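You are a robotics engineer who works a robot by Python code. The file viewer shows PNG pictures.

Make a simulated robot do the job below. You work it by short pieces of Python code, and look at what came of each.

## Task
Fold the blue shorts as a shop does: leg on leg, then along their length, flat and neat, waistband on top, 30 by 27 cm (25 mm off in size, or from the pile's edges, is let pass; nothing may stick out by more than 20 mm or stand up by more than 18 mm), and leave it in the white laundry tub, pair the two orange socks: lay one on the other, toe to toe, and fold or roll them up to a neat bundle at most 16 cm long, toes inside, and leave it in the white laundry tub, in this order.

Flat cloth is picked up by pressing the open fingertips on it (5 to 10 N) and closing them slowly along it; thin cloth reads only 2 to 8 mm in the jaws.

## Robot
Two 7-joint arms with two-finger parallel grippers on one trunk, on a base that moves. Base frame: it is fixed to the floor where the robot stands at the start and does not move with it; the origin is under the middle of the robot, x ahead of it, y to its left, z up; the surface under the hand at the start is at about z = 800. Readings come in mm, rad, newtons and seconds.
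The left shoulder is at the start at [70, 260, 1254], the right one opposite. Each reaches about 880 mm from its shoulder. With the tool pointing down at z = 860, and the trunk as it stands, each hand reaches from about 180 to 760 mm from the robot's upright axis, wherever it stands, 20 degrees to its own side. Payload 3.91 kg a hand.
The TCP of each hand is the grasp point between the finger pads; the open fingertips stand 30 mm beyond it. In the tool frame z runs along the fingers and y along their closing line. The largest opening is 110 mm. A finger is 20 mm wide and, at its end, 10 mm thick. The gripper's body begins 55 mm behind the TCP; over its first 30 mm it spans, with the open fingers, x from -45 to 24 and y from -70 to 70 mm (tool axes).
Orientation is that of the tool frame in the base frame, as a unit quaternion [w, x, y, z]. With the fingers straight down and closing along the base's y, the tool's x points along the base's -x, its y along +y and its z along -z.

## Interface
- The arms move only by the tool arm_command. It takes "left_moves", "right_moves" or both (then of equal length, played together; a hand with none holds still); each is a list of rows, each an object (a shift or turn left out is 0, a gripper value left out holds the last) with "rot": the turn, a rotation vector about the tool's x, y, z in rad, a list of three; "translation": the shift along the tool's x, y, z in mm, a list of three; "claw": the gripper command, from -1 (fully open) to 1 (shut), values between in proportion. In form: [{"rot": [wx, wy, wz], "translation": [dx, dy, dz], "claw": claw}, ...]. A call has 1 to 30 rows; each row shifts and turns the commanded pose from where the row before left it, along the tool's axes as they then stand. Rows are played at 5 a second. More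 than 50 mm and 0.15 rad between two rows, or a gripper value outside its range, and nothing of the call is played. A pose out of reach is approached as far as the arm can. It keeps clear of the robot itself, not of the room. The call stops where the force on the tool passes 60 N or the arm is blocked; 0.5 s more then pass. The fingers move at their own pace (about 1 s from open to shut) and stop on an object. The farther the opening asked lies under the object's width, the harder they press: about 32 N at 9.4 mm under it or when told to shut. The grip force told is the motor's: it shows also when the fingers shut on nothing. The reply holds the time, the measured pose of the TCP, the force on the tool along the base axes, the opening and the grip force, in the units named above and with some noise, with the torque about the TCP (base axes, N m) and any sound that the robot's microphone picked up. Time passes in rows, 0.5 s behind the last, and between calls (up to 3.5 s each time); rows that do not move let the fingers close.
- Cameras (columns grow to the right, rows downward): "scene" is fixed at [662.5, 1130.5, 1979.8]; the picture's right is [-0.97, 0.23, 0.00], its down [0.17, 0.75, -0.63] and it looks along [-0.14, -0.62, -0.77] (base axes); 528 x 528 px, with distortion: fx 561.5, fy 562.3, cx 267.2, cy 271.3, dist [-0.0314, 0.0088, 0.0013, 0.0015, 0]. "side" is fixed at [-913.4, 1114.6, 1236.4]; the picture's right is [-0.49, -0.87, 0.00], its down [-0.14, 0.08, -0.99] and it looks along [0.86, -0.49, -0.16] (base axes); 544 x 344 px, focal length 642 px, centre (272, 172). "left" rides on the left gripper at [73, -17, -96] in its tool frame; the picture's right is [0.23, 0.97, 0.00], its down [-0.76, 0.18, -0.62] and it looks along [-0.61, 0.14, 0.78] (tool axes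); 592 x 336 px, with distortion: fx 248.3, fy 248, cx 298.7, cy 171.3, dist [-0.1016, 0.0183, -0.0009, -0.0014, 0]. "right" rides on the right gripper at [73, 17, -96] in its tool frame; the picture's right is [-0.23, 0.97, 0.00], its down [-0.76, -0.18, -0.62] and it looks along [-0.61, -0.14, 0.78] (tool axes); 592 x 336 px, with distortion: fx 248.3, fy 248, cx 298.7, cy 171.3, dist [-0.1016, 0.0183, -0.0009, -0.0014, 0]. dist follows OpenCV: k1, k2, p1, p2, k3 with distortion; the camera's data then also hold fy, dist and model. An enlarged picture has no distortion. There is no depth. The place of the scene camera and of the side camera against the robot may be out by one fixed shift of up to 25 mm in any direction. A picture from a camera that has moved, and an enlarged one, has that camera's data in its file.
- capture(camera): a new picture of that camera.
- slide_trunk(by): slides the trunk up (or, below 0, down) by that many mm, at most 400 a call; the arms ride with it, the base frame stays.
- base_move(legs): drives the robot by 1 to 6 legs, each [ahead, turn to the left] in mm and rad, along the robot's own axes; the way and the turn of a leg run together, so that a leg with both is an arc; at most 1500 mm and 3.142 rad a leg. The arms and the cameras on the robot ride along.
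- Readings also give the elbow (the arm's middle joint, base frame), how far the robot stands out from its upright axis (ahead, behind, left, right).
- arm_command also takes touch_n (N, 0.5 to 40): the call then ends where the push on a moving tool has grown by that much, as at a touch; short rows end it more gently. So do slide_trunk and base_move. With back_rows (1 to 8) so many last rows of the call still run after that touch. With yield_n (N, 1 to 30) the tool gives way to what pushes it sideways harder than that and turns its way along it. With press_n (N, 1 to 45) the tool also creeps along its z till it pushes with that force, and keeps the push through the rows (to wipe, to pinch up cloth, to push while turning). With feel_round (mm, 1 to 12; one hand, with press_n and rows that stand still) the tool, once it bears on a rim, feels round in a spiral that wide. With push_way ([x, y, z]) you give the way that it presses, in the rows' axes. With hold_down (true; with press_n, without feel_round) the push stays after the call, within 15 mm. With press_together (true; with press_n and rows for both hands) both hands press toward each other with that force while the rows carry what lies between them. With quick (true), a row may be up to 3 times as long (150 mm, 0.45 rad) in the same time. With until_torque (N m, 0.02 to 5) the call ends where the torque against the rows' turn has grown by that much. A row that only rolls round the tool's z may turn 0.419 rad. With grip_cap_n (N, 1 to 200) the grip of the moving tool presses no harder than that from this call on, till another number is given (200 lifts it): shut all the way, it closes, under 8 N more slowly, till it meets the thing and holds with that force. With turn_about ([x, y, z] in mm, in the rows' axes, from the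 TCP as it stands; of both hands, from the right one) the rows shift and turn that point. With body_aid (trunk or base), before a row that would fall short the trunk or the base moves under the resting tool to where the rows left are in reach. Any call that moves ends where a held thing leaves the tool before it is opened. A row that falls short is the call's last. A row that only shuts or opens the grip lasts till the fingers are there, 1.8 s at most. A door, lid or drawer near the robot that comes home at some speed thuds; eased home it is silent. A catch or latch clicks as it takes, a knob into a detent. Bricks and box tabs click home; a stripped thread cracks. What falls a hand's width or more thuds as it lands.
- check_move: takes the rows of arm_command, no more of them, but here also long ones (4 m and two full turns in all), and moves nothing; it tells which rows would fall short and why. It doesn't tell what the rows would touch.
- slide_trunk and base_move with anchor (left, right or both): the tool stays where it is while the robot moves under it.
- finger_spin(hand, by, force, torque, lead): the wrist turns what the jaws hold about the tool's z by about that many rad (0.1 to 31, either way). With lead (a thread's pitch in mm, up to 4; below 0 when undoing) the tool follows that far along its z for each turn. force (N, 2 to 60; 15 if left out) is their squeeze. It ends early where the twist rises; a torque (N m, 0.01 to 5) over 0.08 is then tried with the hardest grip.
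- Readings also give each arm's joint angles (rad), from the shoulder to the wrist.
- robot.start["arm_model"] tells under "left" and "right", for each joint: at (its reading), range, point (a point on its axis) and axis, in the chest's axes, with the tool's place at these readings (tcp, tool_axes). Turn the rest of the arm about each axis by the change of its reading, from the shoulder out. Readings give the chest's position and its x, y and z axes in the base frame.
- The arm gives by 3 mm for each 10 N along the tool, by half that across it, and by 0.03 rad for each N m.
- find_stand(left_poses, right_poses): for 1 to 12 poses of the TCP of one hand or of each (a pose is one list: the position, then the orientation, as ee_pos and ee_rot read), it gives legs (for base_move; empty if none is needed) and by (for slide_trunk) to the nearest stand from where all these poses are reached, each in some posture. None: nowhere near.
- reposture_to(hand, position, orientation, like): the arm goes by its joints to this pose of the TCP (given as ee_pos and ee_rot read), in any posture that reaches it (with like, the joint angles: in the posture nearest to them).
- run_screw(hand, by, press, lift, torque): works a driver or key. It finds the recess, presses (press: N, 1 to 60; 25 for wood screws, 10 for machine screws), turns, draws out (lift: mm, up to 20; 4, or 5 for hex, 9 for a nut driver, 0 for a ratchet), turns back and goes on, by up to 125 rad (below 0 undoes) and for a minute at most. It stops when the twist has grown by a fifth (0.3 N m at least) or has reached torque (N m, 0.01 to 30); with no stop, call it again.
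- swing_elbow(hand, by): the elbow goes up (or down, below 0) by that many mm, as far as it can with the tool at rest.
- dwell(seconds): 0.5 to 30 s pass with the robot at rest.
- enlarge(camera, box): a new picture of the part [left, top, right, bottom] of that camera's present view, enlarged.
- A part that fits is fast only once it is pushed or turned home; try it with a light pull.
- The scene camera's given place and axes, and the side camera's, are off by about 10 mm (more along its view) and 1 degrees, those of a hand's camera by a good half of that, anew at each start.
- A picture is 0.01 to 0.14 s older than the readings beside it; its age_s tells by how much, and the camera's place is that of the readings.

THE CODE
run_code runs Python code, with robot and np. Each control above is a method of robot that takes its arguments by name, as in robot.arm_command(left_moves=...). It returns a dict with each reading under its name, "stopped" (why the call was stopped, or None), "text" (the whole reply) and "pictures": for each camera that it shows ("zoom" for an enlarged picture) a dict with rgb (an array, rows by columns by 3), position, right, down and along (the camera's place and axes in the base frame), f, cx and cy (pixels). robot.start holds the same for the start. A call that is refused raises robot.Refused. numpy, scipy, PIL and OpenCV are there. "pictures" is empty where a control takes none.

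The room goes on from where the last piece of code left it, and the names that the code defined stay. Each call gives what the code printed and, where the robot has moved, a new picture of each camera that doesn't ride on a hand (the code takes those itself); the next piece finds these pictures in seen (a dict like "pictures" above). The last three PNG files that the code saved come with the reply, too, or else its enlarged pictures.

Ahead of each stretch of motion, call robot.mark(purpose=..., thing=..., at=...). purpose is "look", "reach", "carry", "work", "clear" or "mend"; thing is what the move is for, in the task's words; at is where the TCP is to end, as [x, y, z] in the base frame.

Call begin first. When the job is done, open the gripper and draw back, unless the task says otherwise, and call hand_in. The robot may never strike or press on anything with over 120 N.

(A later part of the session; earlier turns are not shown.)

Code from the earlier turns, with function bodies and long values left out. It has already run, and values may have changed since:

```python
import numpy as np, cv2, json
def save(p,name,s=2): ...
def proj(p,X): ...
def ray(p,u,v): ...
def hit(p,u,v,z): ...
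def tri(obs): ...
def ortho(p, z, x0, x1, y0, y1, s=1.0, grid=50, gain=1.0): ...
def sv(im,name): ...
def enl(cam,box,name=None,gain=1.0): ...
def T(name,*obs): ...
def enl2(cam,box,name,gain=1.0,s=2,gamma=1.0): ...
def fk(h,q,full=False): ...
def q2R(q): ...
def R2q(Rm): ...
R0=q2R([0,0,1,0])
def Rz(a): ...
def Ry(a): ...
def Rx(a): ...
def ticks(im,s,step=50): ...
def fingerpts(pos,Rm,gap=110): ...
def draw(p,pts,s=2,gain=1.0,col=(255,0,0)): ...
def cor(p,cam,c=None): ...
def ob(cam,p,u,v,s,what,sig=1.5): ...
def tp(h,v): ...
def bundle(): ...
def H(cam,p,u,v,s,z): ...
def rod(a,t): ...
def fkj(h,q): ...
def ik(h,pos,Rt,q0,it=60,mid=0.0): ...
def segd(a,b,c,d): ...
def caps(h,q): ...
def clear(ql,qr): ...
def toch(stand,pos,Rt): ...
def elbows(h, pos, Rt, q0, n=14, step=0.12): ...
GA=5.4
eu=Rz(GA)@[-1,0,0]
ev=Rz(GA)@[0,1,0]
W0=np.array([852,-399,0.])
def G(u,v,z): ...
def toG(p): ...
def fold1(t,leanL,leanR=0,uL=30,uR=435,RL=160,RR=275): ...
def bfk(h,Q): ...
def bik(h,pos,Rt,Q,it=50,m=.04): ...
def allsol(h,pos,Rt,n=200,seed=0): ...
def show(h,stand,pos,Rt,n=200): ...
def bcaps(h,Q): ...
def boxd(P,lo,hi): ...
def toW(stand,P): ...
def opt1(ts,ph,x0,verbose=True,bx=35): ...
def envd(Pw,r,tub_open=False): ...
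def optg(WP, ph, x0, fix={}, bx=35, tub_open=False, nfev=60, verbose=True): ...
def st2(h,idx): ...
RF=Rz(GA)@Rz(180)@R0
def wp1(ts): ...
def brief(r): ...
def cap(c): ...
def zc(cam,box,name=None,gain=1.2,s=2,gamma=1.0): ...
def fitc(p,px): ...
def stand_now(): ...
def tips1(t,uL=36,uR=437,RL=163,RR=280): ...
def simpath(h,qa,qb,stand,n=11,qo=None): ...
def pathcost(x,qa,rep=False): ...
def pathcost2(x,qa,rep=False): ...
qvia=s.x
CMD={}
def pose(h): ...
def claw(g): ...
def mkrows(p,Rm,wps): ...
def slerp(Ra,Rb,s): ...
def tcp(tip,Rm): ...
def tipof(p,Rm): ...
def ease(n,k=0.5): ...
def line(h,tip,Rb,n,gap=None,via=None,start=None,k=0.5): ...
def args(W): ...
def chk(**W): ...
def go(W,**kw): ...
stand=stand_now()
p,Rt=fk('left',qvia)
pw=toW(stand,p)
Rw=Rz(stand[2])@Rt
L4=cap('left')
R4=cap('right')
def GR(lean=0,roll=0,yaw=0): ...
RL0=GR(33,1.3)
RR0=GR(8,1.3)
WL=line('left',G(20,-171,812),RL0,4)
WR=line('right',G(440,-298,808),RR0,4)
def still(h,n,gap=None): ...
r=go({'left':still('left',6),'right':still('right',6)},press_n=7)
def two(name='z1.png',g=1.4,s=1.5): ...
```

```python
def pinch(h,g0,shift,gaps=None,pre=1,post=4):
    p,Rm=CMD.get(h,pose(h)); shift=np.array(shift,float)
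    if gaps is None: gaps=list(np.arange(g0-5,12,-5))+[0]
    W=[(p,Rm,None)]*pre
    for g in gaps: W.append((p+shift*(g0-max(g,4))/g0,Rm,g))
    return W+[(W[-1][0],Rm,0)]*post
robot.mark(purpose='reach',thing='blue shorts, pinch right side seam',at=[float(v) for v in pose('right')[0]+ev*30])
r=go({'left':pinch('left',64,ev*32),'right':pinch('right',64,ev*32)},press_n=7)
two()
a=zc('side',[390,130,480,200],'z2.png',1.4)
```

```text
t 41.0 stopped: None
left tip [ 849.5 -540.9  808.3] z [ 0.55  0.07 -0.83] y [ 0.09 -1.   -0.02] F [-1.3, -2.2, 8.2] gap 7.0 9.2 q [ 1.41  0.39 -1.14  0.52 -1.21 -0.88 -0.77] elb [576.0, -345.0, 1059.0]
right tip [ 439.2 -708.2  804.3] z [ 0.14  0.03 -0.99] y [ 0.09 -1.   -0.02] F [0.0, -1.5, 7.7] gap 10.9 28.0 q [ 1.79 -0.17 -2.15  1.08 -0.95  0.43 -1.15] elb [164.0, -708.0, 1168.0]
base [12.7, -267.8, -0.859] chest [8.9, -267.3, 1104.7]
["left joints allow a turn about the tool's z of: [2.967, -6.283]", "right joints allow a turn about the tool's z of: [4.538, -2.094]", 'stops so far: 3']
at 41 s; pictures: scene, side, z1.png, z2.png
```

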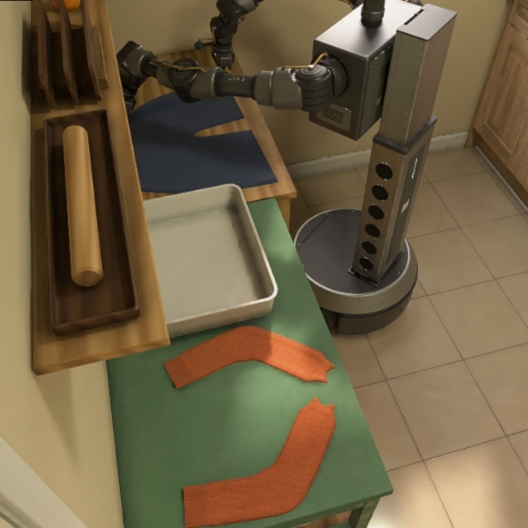

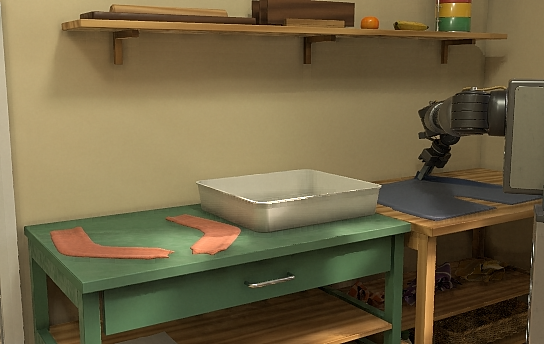

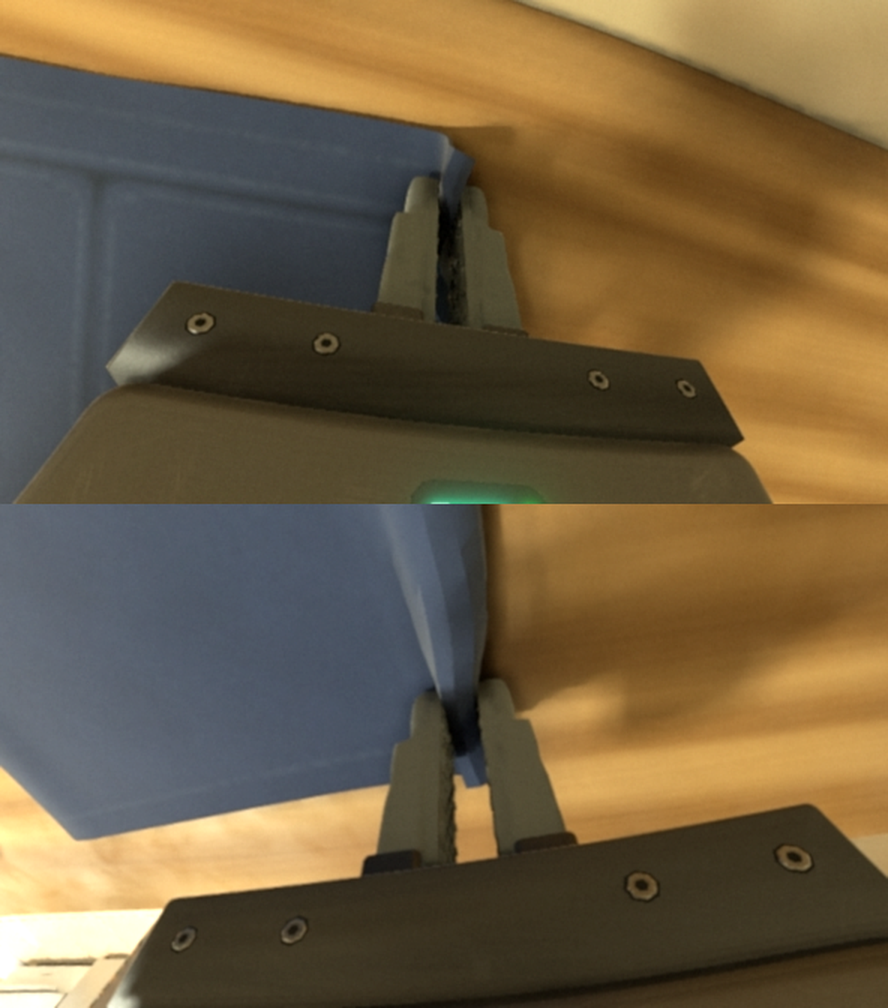

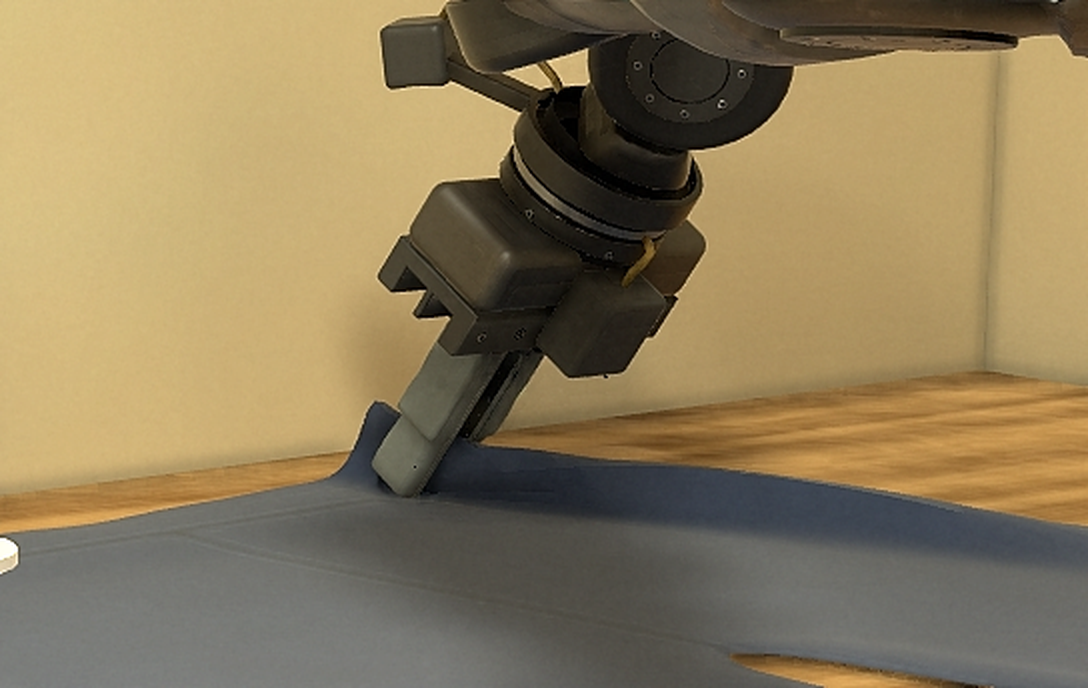

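```python
tl0=tipof(*pose('left')); tr0=tipof(*pose('right')); print(toG(tl0),toG(tr0))
uL,RLd=toG(tl0)[0],-toG(tl0)[1]; uR,RRd=toG(tr0)[0],-toG(tr0)[1]
def f1(t):
    a=np.pi*t
    tl=G(uL,-RLd*np.cos(a),tl0[2]+14*t+0.72*RLd*np.sin(a)); tr=G(uR,-RRd*np.cos(a),tr0[2]+14*t+0.75*RRd*np.sin(a))
    Rl=GR(np.interp(t,[0,.5,1],[33,33,25]),np.interp(t,[0,.5,1],[1.3,-38,-35]))
    Rr=GR(np.interp(t,[0,.5,1],[8,10,0]),np.interp(t,[0,.5,1],[1.3,10,0]))
    return (tcp(tl,Rl),Rl,0),(tcp(tr,Rr),Rr,0)
for tend in(0.5,0.56,0.62):
    W=[f1(tend*s) for s in ease(22,0.7)]
    chk(left=[w[0] for w in W],right=[w[1] for w in W])
# model check of the turned stand
for t in(0.5,0.56,0.8,1):
  for hd in(-15,-3):
    a,b=f1(t); stand=(10,-268,hd,1104)
    print(t,hd,len(allsol('left',*toch(stand,a[0],a[1]),60)[0]),len(allsol('right',*toch(stand,b[0],b[1]),60)[0]))
```

```text
[  16. -141.] [ 440. -269.]
left_moves 22 max step 13.0 0.042
right_moves 22 max step 23.4 0.014
every row is in reach
left_moves 22 max step 15.0 0.047
right_moves 22 max step 26.8 0.014
right hand would fall short: row 21, 22 (row 21: the arm would meet the robot's body; short by 12.0 mm and 0.0 rad; no clear posture reaches the last pose from here; it does with the tool turned by [0.262, 0.017, 0.035] rad about the base axes; with body_aid the robot looks for a place from which the rows are in reach)
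left_moves 22 max step 17.0 0.052
right_moves 22 max step 30.3 0.014
right hand would fall short: row 18, 19, 20, 21, 22 (row 18: the arm would meet the robot's body; short by 10.0 mm and 0.0 rad; no clear posture reaches the last pose from here; it does with the tool turned by [0.262, 0.017, 0.035] rad about the base axes; with body_aid the robot looks for a place from which the rows are in reach)
0.5 -15 28 14
0.5 -3 37 15
0.56 -15 30 14
0.56 -3 40 15
0.8 -15 49 13
0.8 -3 34 13
1 -15 49 0
1 -3 35 12
at 41 s; pictures: scene, side
```

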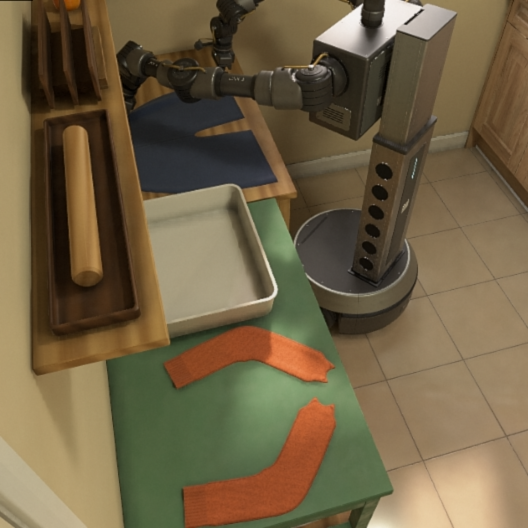

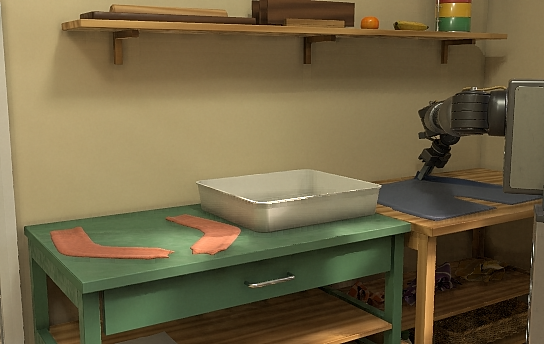

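```python
W=[f1(0.5*s) for s in ease(22,0.7)]
robot.mark(purpose='work',thing='blue shorts, fold right leg over the left',at=[float(v) for v in W[-1][1][0]])
r=go({'left':[w[0] for w in W],'right':[w[1] for w in W]})
two()
a=zc('side',[350,100,544,230],'z2.png',1.4)
a=zc('scene',[100,20,320,240],'z3.png',1.5)
```

```text
t 45.9 stopped: None
left tip [ 838.6 -399.1  912.4] z [ 0.58 -0.46 -0.67] y [ 0.08 -0.79  0.61] F [-0.5, 0.0, -0.6] gap 6.6 7.7 q [ 1.19  1.23 -0.99  1.72 -1.06 -0.54 -0.2 ] elb [613.0, -36.0, 1064.0]
right tip [ 414.9 -440.8 1010.7] z [ 0.15  0.19 -0.97] y [ 0.1  -0.98 -0.18] F [0.8, -0.6, 0.0] gap 10.1 24.5 q [ 2.14 -0.29 -1.61  1.42 -1.15  0.56 -0.62] elb [158.0, -626.0, 1295.0]
base [12.7, -267.8, -0.859] chest [10.9, -267.7, 1104.5]
left OFF by 5.1
["left joints allow a turn about the tool's z of: [2.793, -3.316]", "right joints allow a turn about the tool's z of: [3.665, -1.745]", 'stops so far: 3']
at 47 s; pictures: scene, side, z1.png, z2.png, z3.png
```

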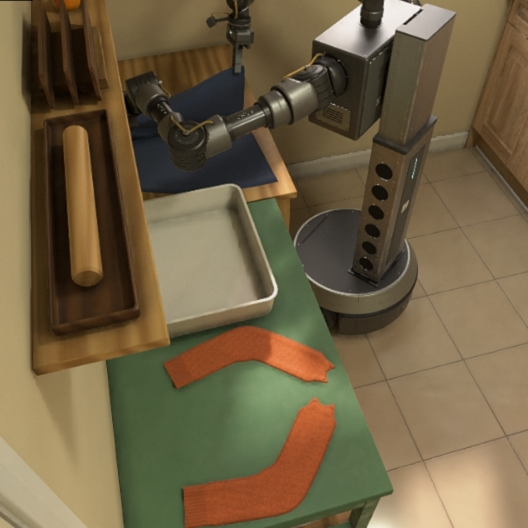

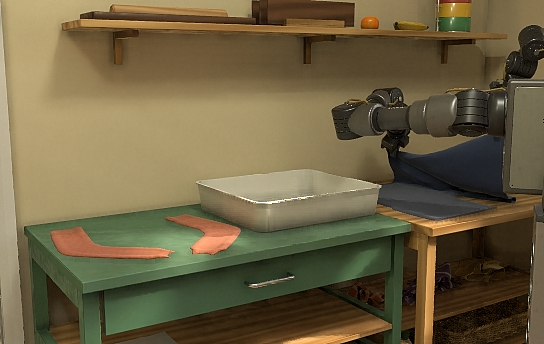

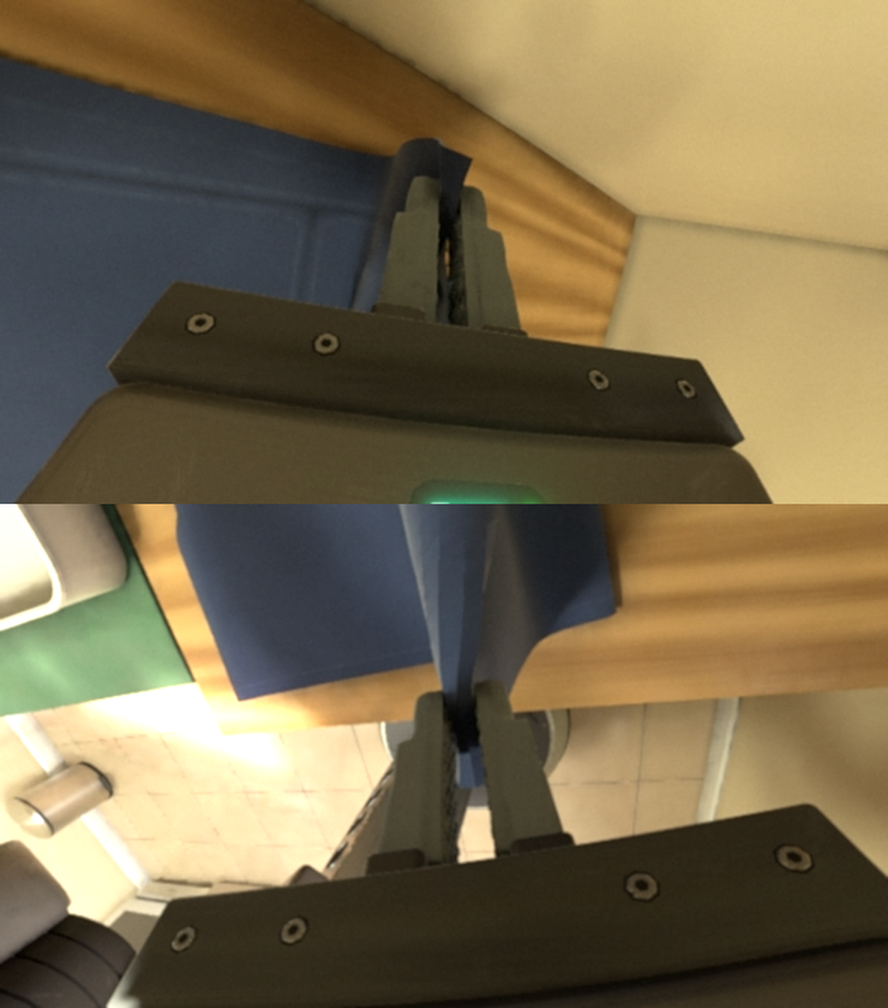

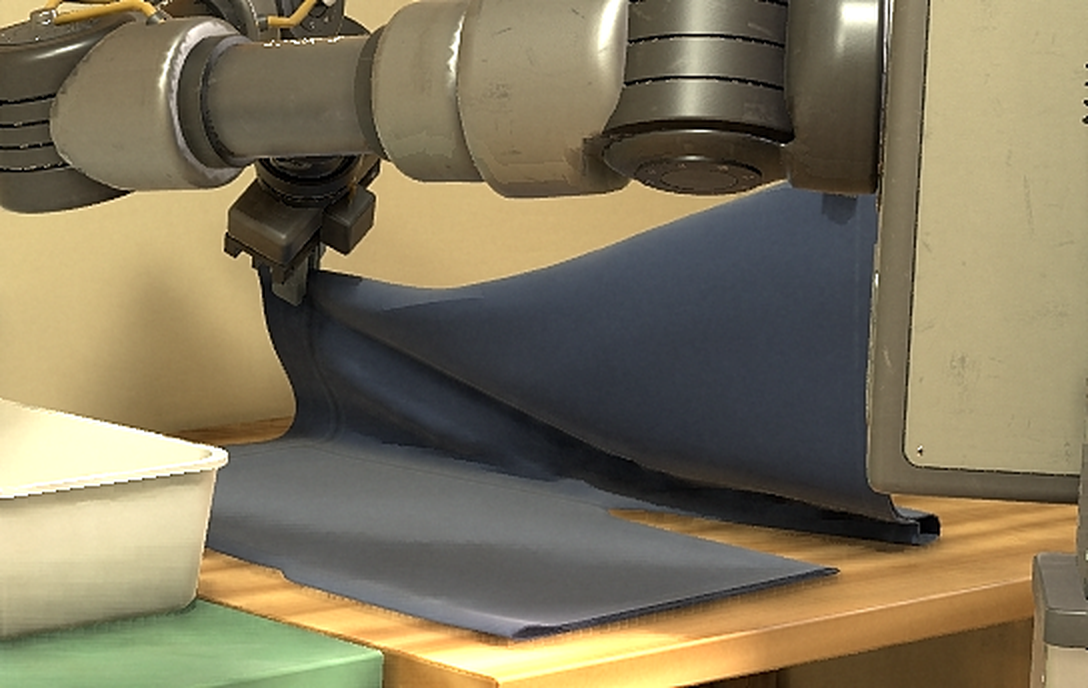

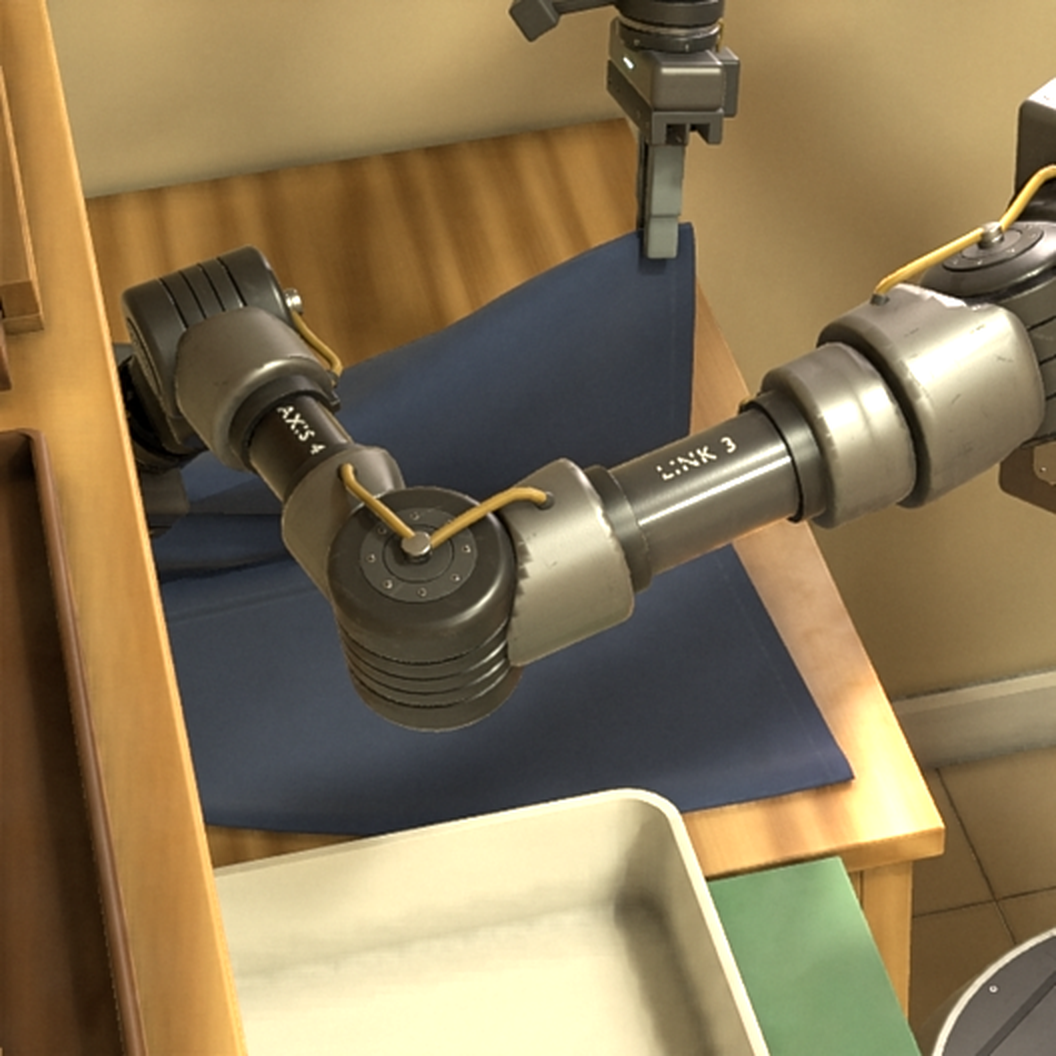

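```python
robot.mark(purpose='work',thing='blue shorts, fold right leg over the left',at=[float(v) for v in pose('right')[0]])
r=brief(robot.base_move(legs=[[0,0.80]],anchor='both')); CMD.clear()
print(stand_now())
two()
a=zc('side',[350,100,544,230],'z2.png',1.4)
```

```text
t 53.0 stopped: None
left tip [ 836.9 -408.5  911.8] z [ 0.58 -0.46 -0.67] y [ 0.07 -0.79  0.61] F [-0.4, 0.1, -0.2] gap 6.6 7.2 q [ 1.47  0.03 -1.18  0.67 -0.84 -0.36 -0.78] elb [495.0, -110.0, 1078.0]
right tip [ 412.7 -446.  1010.4] z [ 0.15  0.19 -0.97] y [ 0.09 -0.98 -0.18] F [0.5, 0.0, -0.4] gap 10.1 25.2 q [ 2.12  0.48 -1.55  2.18 -1.29  0.4  -0.  ] elb [300.0, -735.0, 1285.0]
base [10.7, -262.8, -0.18] chest [10.7, -267.8, 1103.0]
(10.7, -267.8, np.float64(-10.410931610906841), 1103.0)
at 54 s; pictures: scene, side, z1.png, z2.png
```

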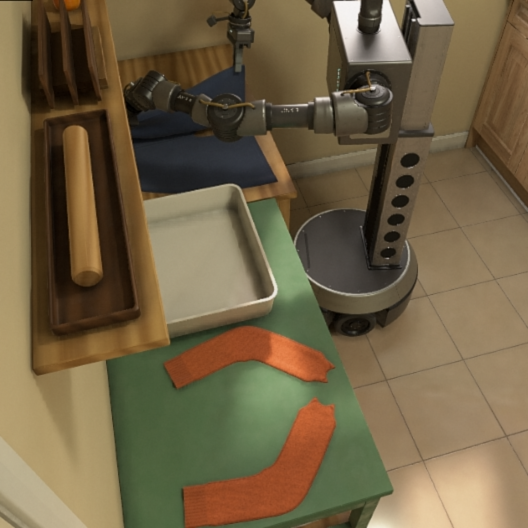

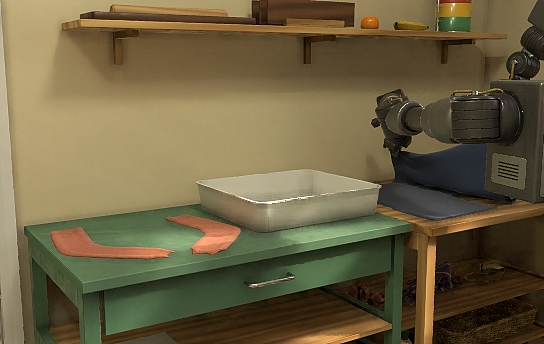

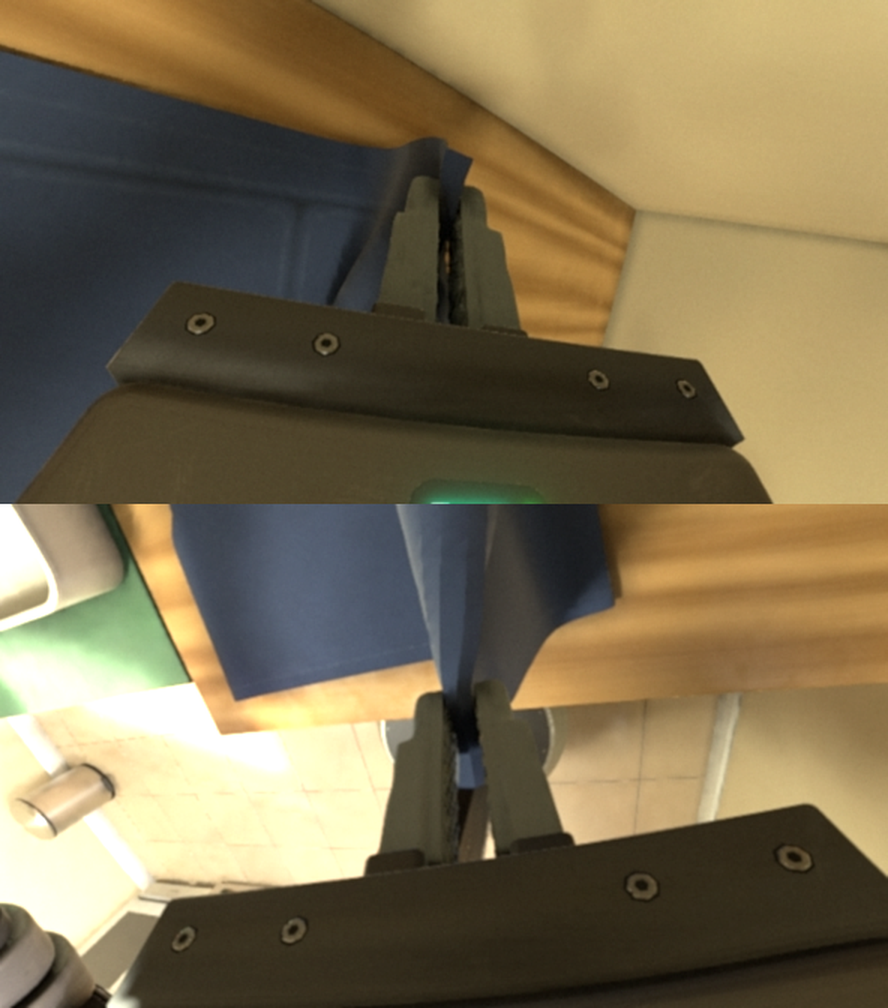

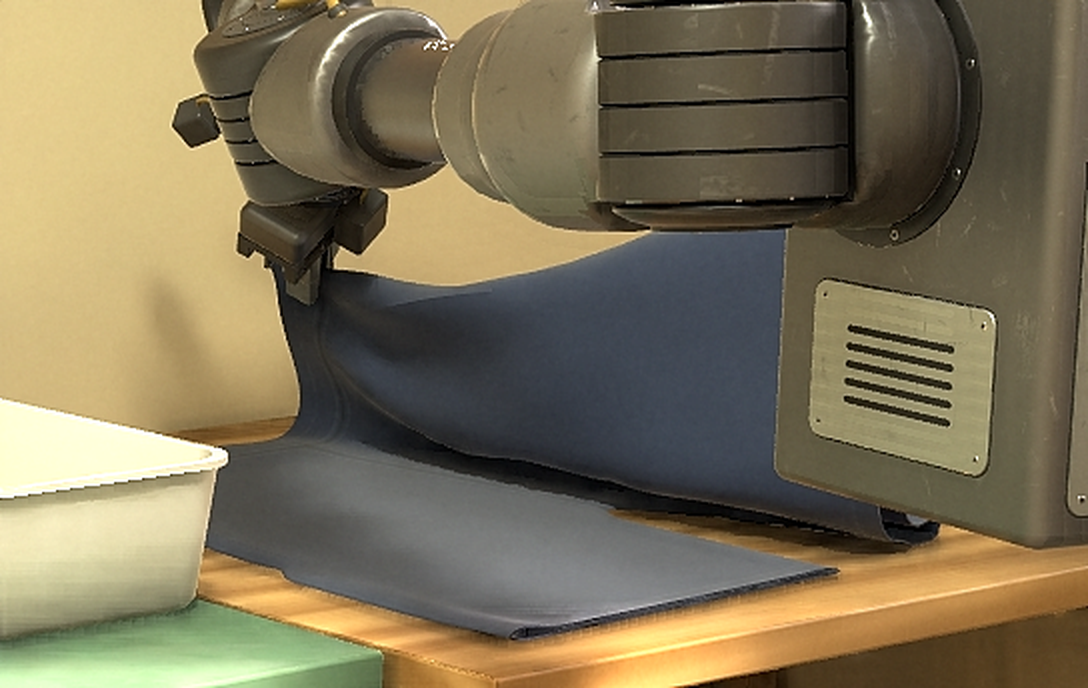

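```python
def f2(s,vL=147,vR=255,endRoll=6,endLeanL=22,rollL=-33):
    (pl,Rl0),(pr,Rr0)=P2S
    tl,tr=tipof(pl,Rl0),tipof(pr,Rr0); gl,gr=toG(tl),toG(tr); a=np.pi/2*s
    tl2=G(gl[0]+(16-gl[0])*s,gl[1]+(vL-gl[1])*np.sin(a),829+(tl[2]-829)*np.cos(a)+10*np.sin(2*a))
    tr2=G(gr[0]+(441-gr[0])*s,gr[1]+(vR-gr[1])*np.sin(a),823+(tr[2]-823)*np.cos(a)+22*np.sin(2*a))
    Rl=slerp(Rl0,GR(endLeanL,rollL),s); Rr=slerp(Rr0,GR(0,endRoll),s)
    return (tcp(tl2,Rl),Rl,0),(tcp(tr2,Rr),Rr,0)
P2S=(pose('left'),pose('right'))
for er in(-10,0,8,15):
    W=[f2(s,endRoll=er) for s in ease(22,0.7)]
    print(er); chk(left=[w[0] for w in W],right=[w[1] for w in W])
```

```text
-10
left_moves 22 max step 12.6 0.012
right_moves 22 max step 22.5 0.024
right hand would fall short: row 15, 16, 17, 18, 19, 20, 21, 22 (row 15: the arm would meet the robot's body; short by 10.0 mm and 0.017 rad; no clear posture reaches the last pose from here; it does with the tool turned by [0.262, 0.017, 0.0] rad about the base axes; with body_aid the robot looks for a place from which the rows are in reach)
0
left_moves 22 max step 12.6 0.012
right_moves 22 max step 22.2 0.015
every row is in reach
8
left_moves 22 max step 12.6 0.012
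right_moves 22 max step 22.0 0.01
every row is in reach
15
left_moves 22 max step 12.6 0.012
right_moves 22 max step 21.8 0.011
every row is in reach
at 54 s; pictures: scene, side
```

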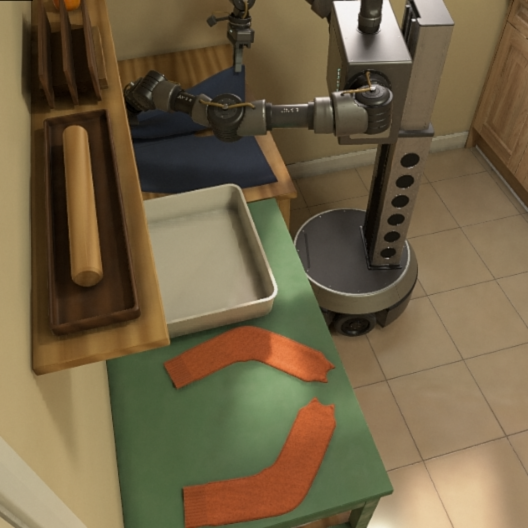

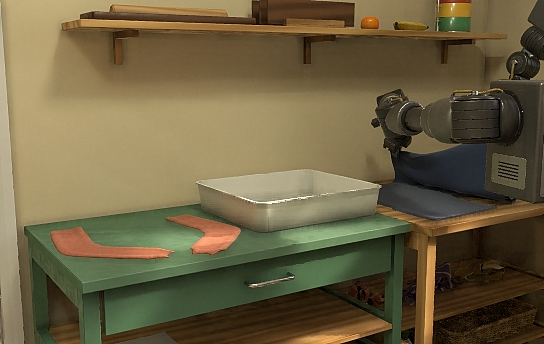

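```python
W=[f2(s,endRoll=2) for s in 0.97*ease(22,0.7)]
robot.mark(purpose='work',thing='blue shorts, lay right leg on the left',at=[float(v) for v in W[-1][1][0]])
r=go({'left':[w[0] for w in W],'right':[w[1] for w in W]})
La,Ra=two()
a=zc('side',[350,130,520,250],'z2.png',1.4)
b=zc('scene',[110,70,300,240],'z3.png',1.5)
```

```text
t 58.5 stopped: None
left tip [ 822.3 -253.9  834.3] z [ 0.43 -0.47 -0.77] y [ 0.08 -0.83  0.55] F [0.1, -0.1, -0.1] gap 6.6 7.8 q [ 1.36  0.35 -1.15  0.86 -1.02 -0.2  -0.88] elb [499.0, 11.0, 1041.0]
right tip [ 388.2 -186.6  834.3] z [ 0.01  0.04 -1.  ] y [ 0.09 -0.99 -0.04] F [-0.1, -0.2, 0.2] gap 10.1 24.4 q [ 1.89 -0.39 -1.81  1.65 -1.14  0.25  0.22] elb [381.0, -427.0, 1204.1]
base [10.6, -262.8, -0.18] chest [10.5, -267.4, 1103.3]
["left joints allow a turn about the tool's z of: [2.967, -4.712]", "right joints allow a turn about the tool's z of: [2.793, -0.698]", 'stops so far: 3']
at 59 s; pictures: scene, side, z1.png, z2.png, z3.png
```

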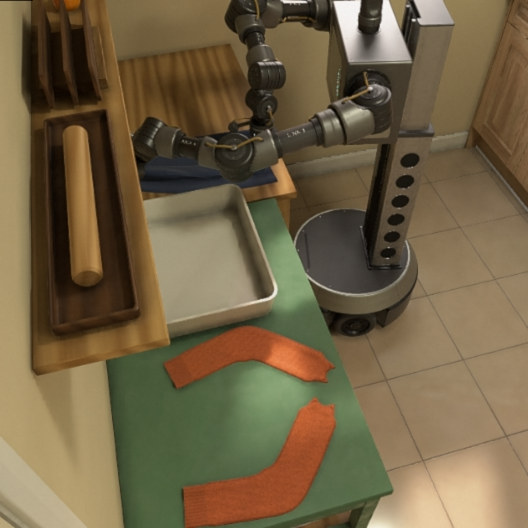

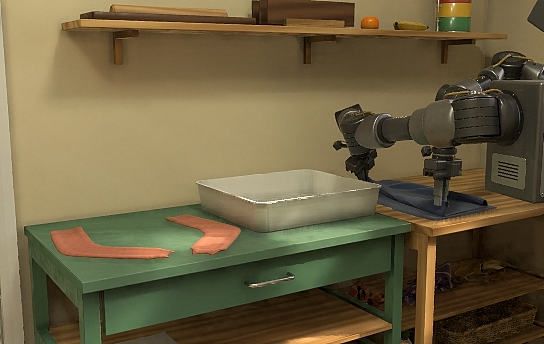

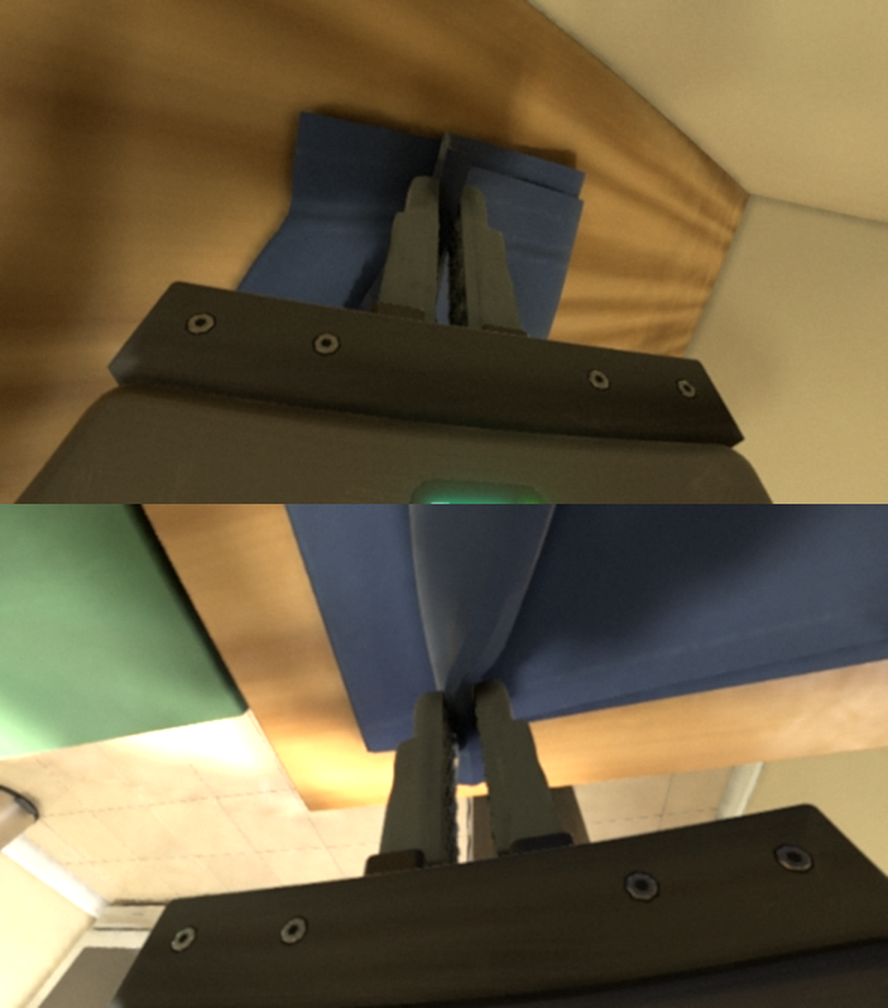

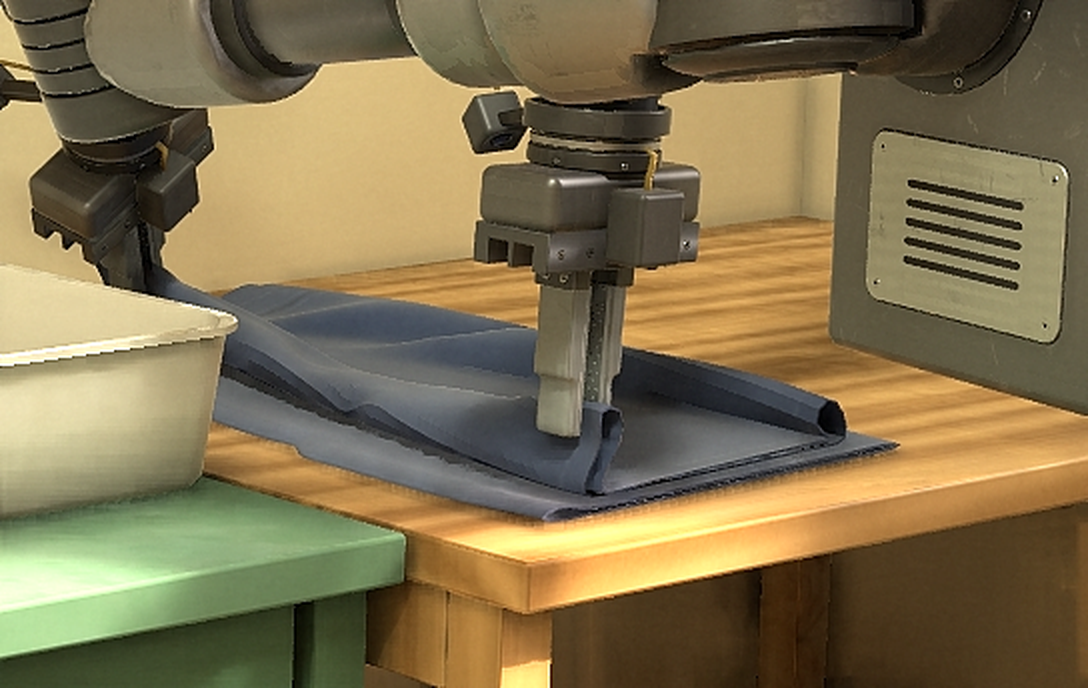

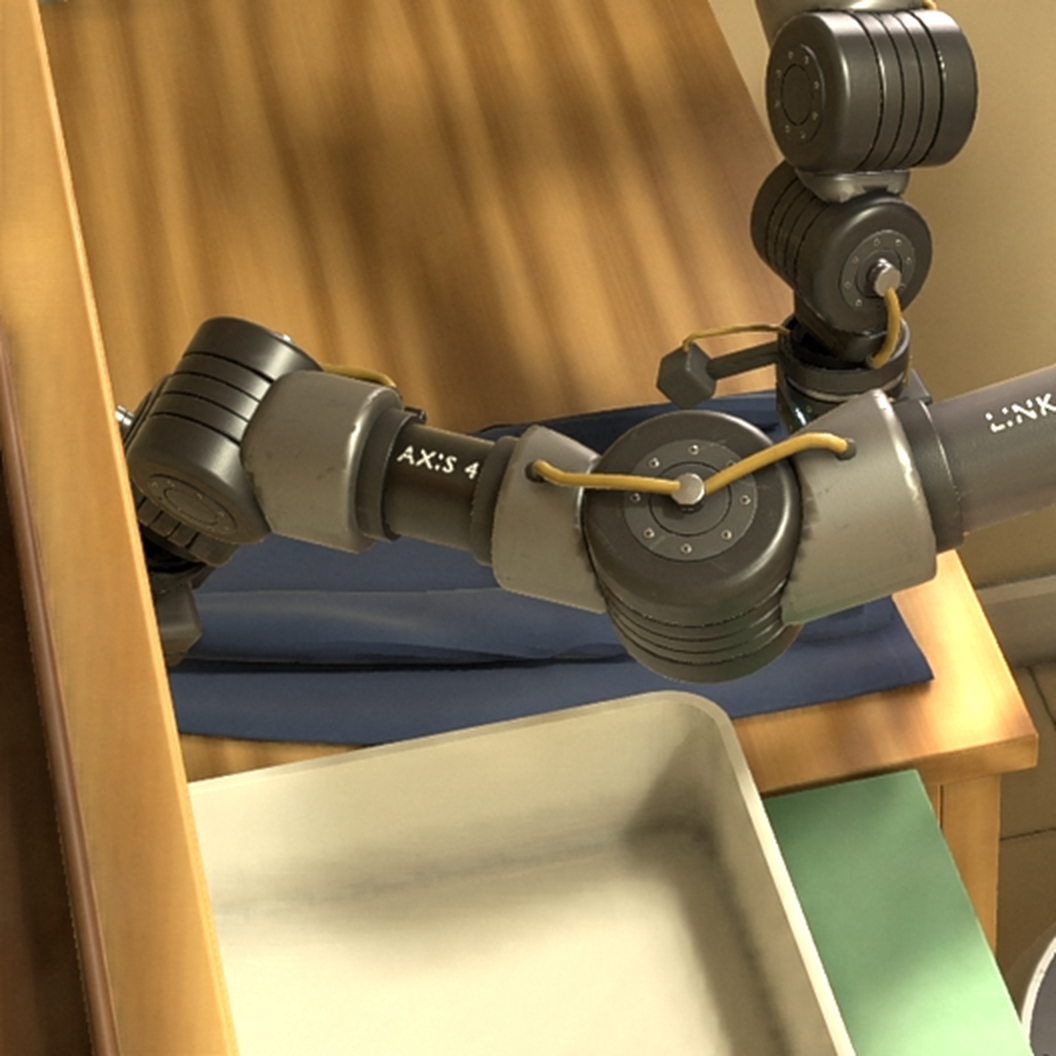

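```python
a=zc('side',[425,175,500,225],'z1.png',1.6,2.5,0.8)
b=zc('right',[300,0,592,165],'z2.png',1.6,2,0.8)
sv(np.hstack([ortho(La,812,660,920,-460,-140,2.4,25,2.2),ortho(Ra,810,300,560,-440,-120,2.4,25,1.8)]),'z3.png')
```

```text
at 59 s; pictures: z1.png, z2.png, z3.png
```

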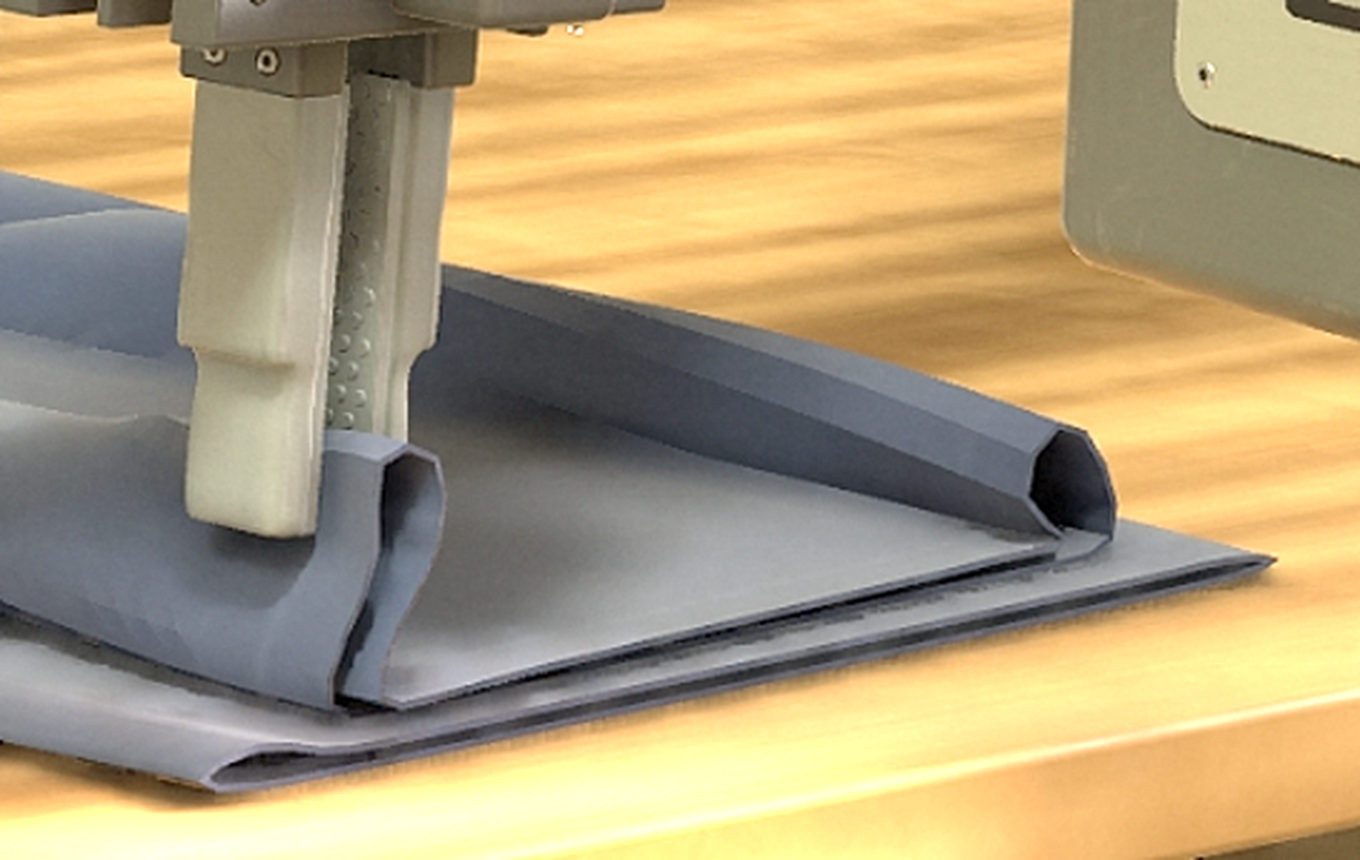

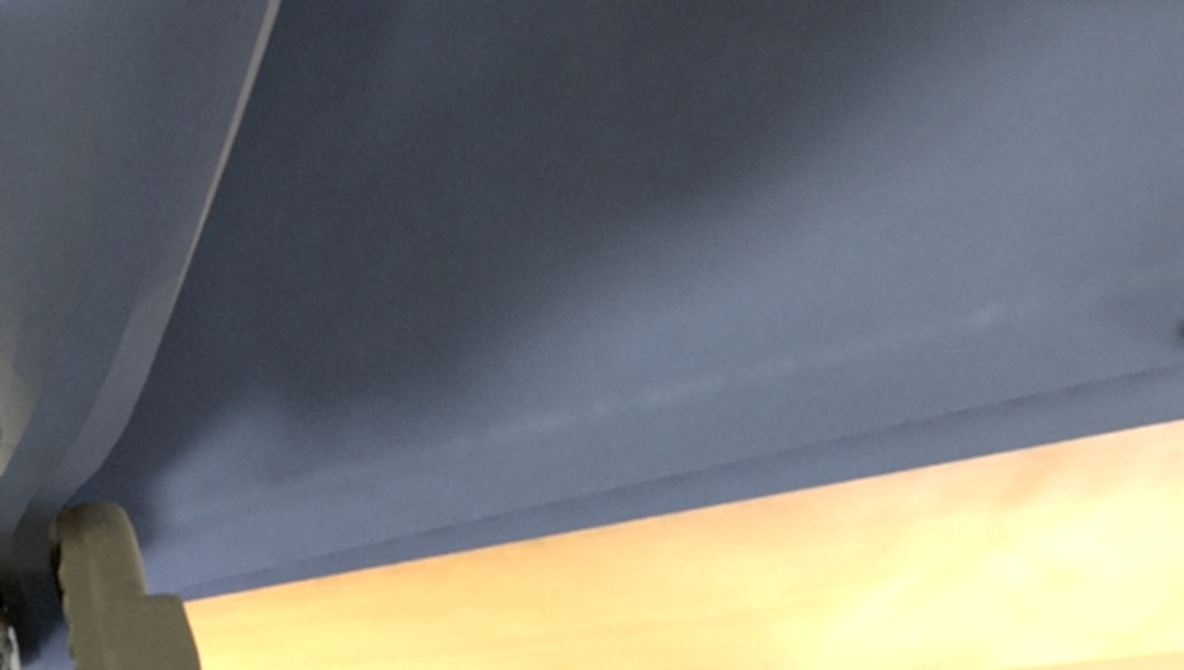

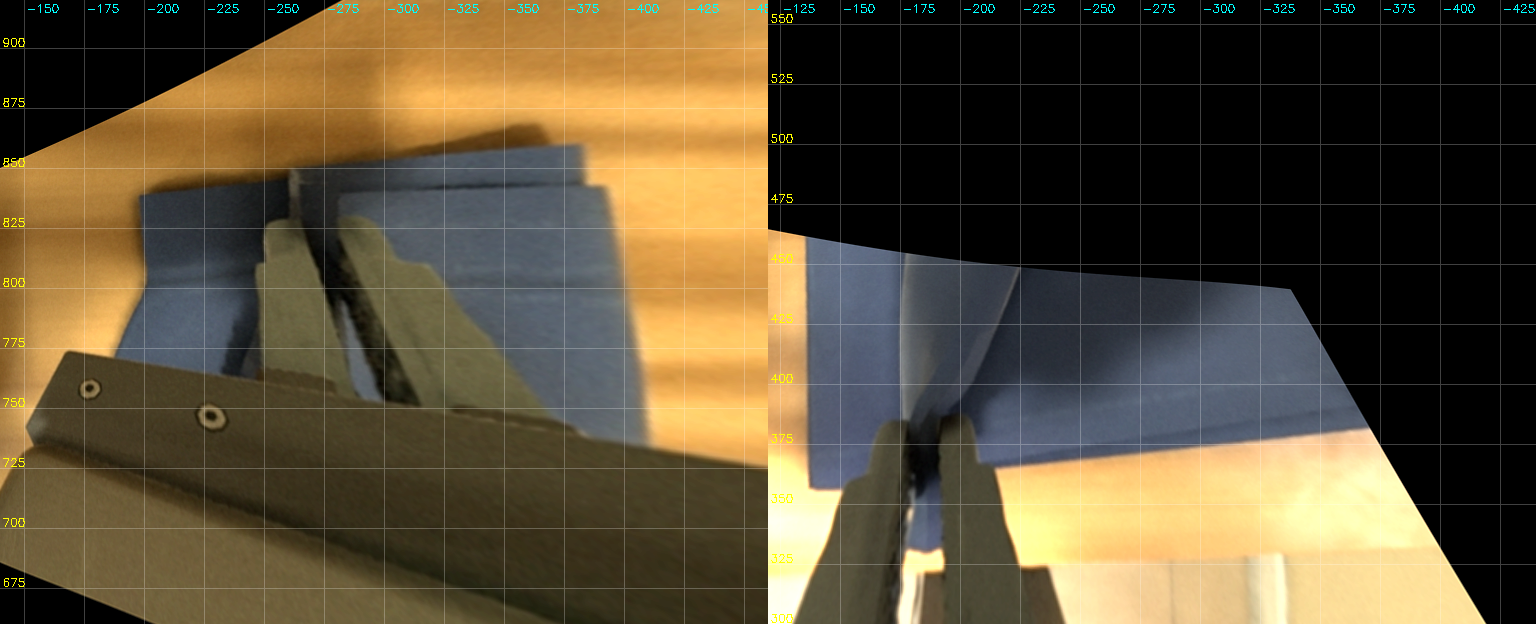

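```python
def onplane(p,u,v,P0,n):
    d=ray(p,u,v); return p['position']+d*((np.array(P0)-p['position'])@n)/(d@n)
def sec(p,px,s,u0):
    out=[]
    for u,v in px:
        Xp=onplane(p,(u+.5)/s-.5,(v+.5)/s-.5,G(u0,0,0),eu); out.append([(Xp-W0)@ev,Xp[2]])
    return np.array(out)
print('bottom leg',np.round(sec(a,[(210,790),(245,757),(330,752),(1277,562)],2.5,473),1))
px=[(395,707),(385,660),(410,600),(440,540),(443,480),(425,453),(385,460),(380,560),(335,665),(335,708),(380,712),(1060,562),(1112,540),(1115,490),(1090,433),(1060,428),(1030,470),(1030,500),(1060,540),(395,707)]
for u0 in(473,465):
    S_=sec(a,px,2.5,u0); print(np.round(S_).tolist(),np.linalg.norm(np.diff(S_,axis=0),axis=1).sum())
print(toG(tipof(*pose('right'))),toG(tipof(*pose('left'))))
c=zc('scene',[190,100,290,200],'z1.png',2.2,2,0.8)
d=zc('side',[375,165,470,225],'z2.png',1.6,2.5,0.8)
```

```text
bottom leg [[308.7 804.1]
 [300.7 808.3]
 [280.1 806.2]
 [ 33.1 805.2]]
[[265.0, 812.0], [268.0, 820.0], [262.0, 829.0], [256.0, 838.0], [255.0, 848.0], [260.0, 853.0], [270.0, 853.0], [270.0, 837.0], [280.0, 821.0], [279.0, 813.0], [268.0, 811.0], [94.0, 813.0], [80.0, 815.0], [80.0, 824.0], [88.0, 835.0], [96.0, 837.0], [103.0, 830.0], [103.0, 825.0], [94.0, 817.0], [265.0, 812.0]] 527.9315631177503
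[[255.0, 809.0], [258.0, 817.0], [252.0, 826.0], [246.0, 835.0], [246.0, 845.0], [250.0, 850.0], [260.0, 850.0], [260.0, 834.0], [270.0, 818.0], [270.0, 810.0], [259.0, 808.0], [83.0, 810.0], [69.0, 812.0], [69.0, 821.0], [76.0, 832.0], [85.0, 834.0], [92.0, 828.0], [92.0, 822.0], [83.0, 814.0], [255.0, 809.0]] 531.6356067558588
[442. 255.] [ 16. 147.]
at 59 s; pictures: z1.png, z2.png
```

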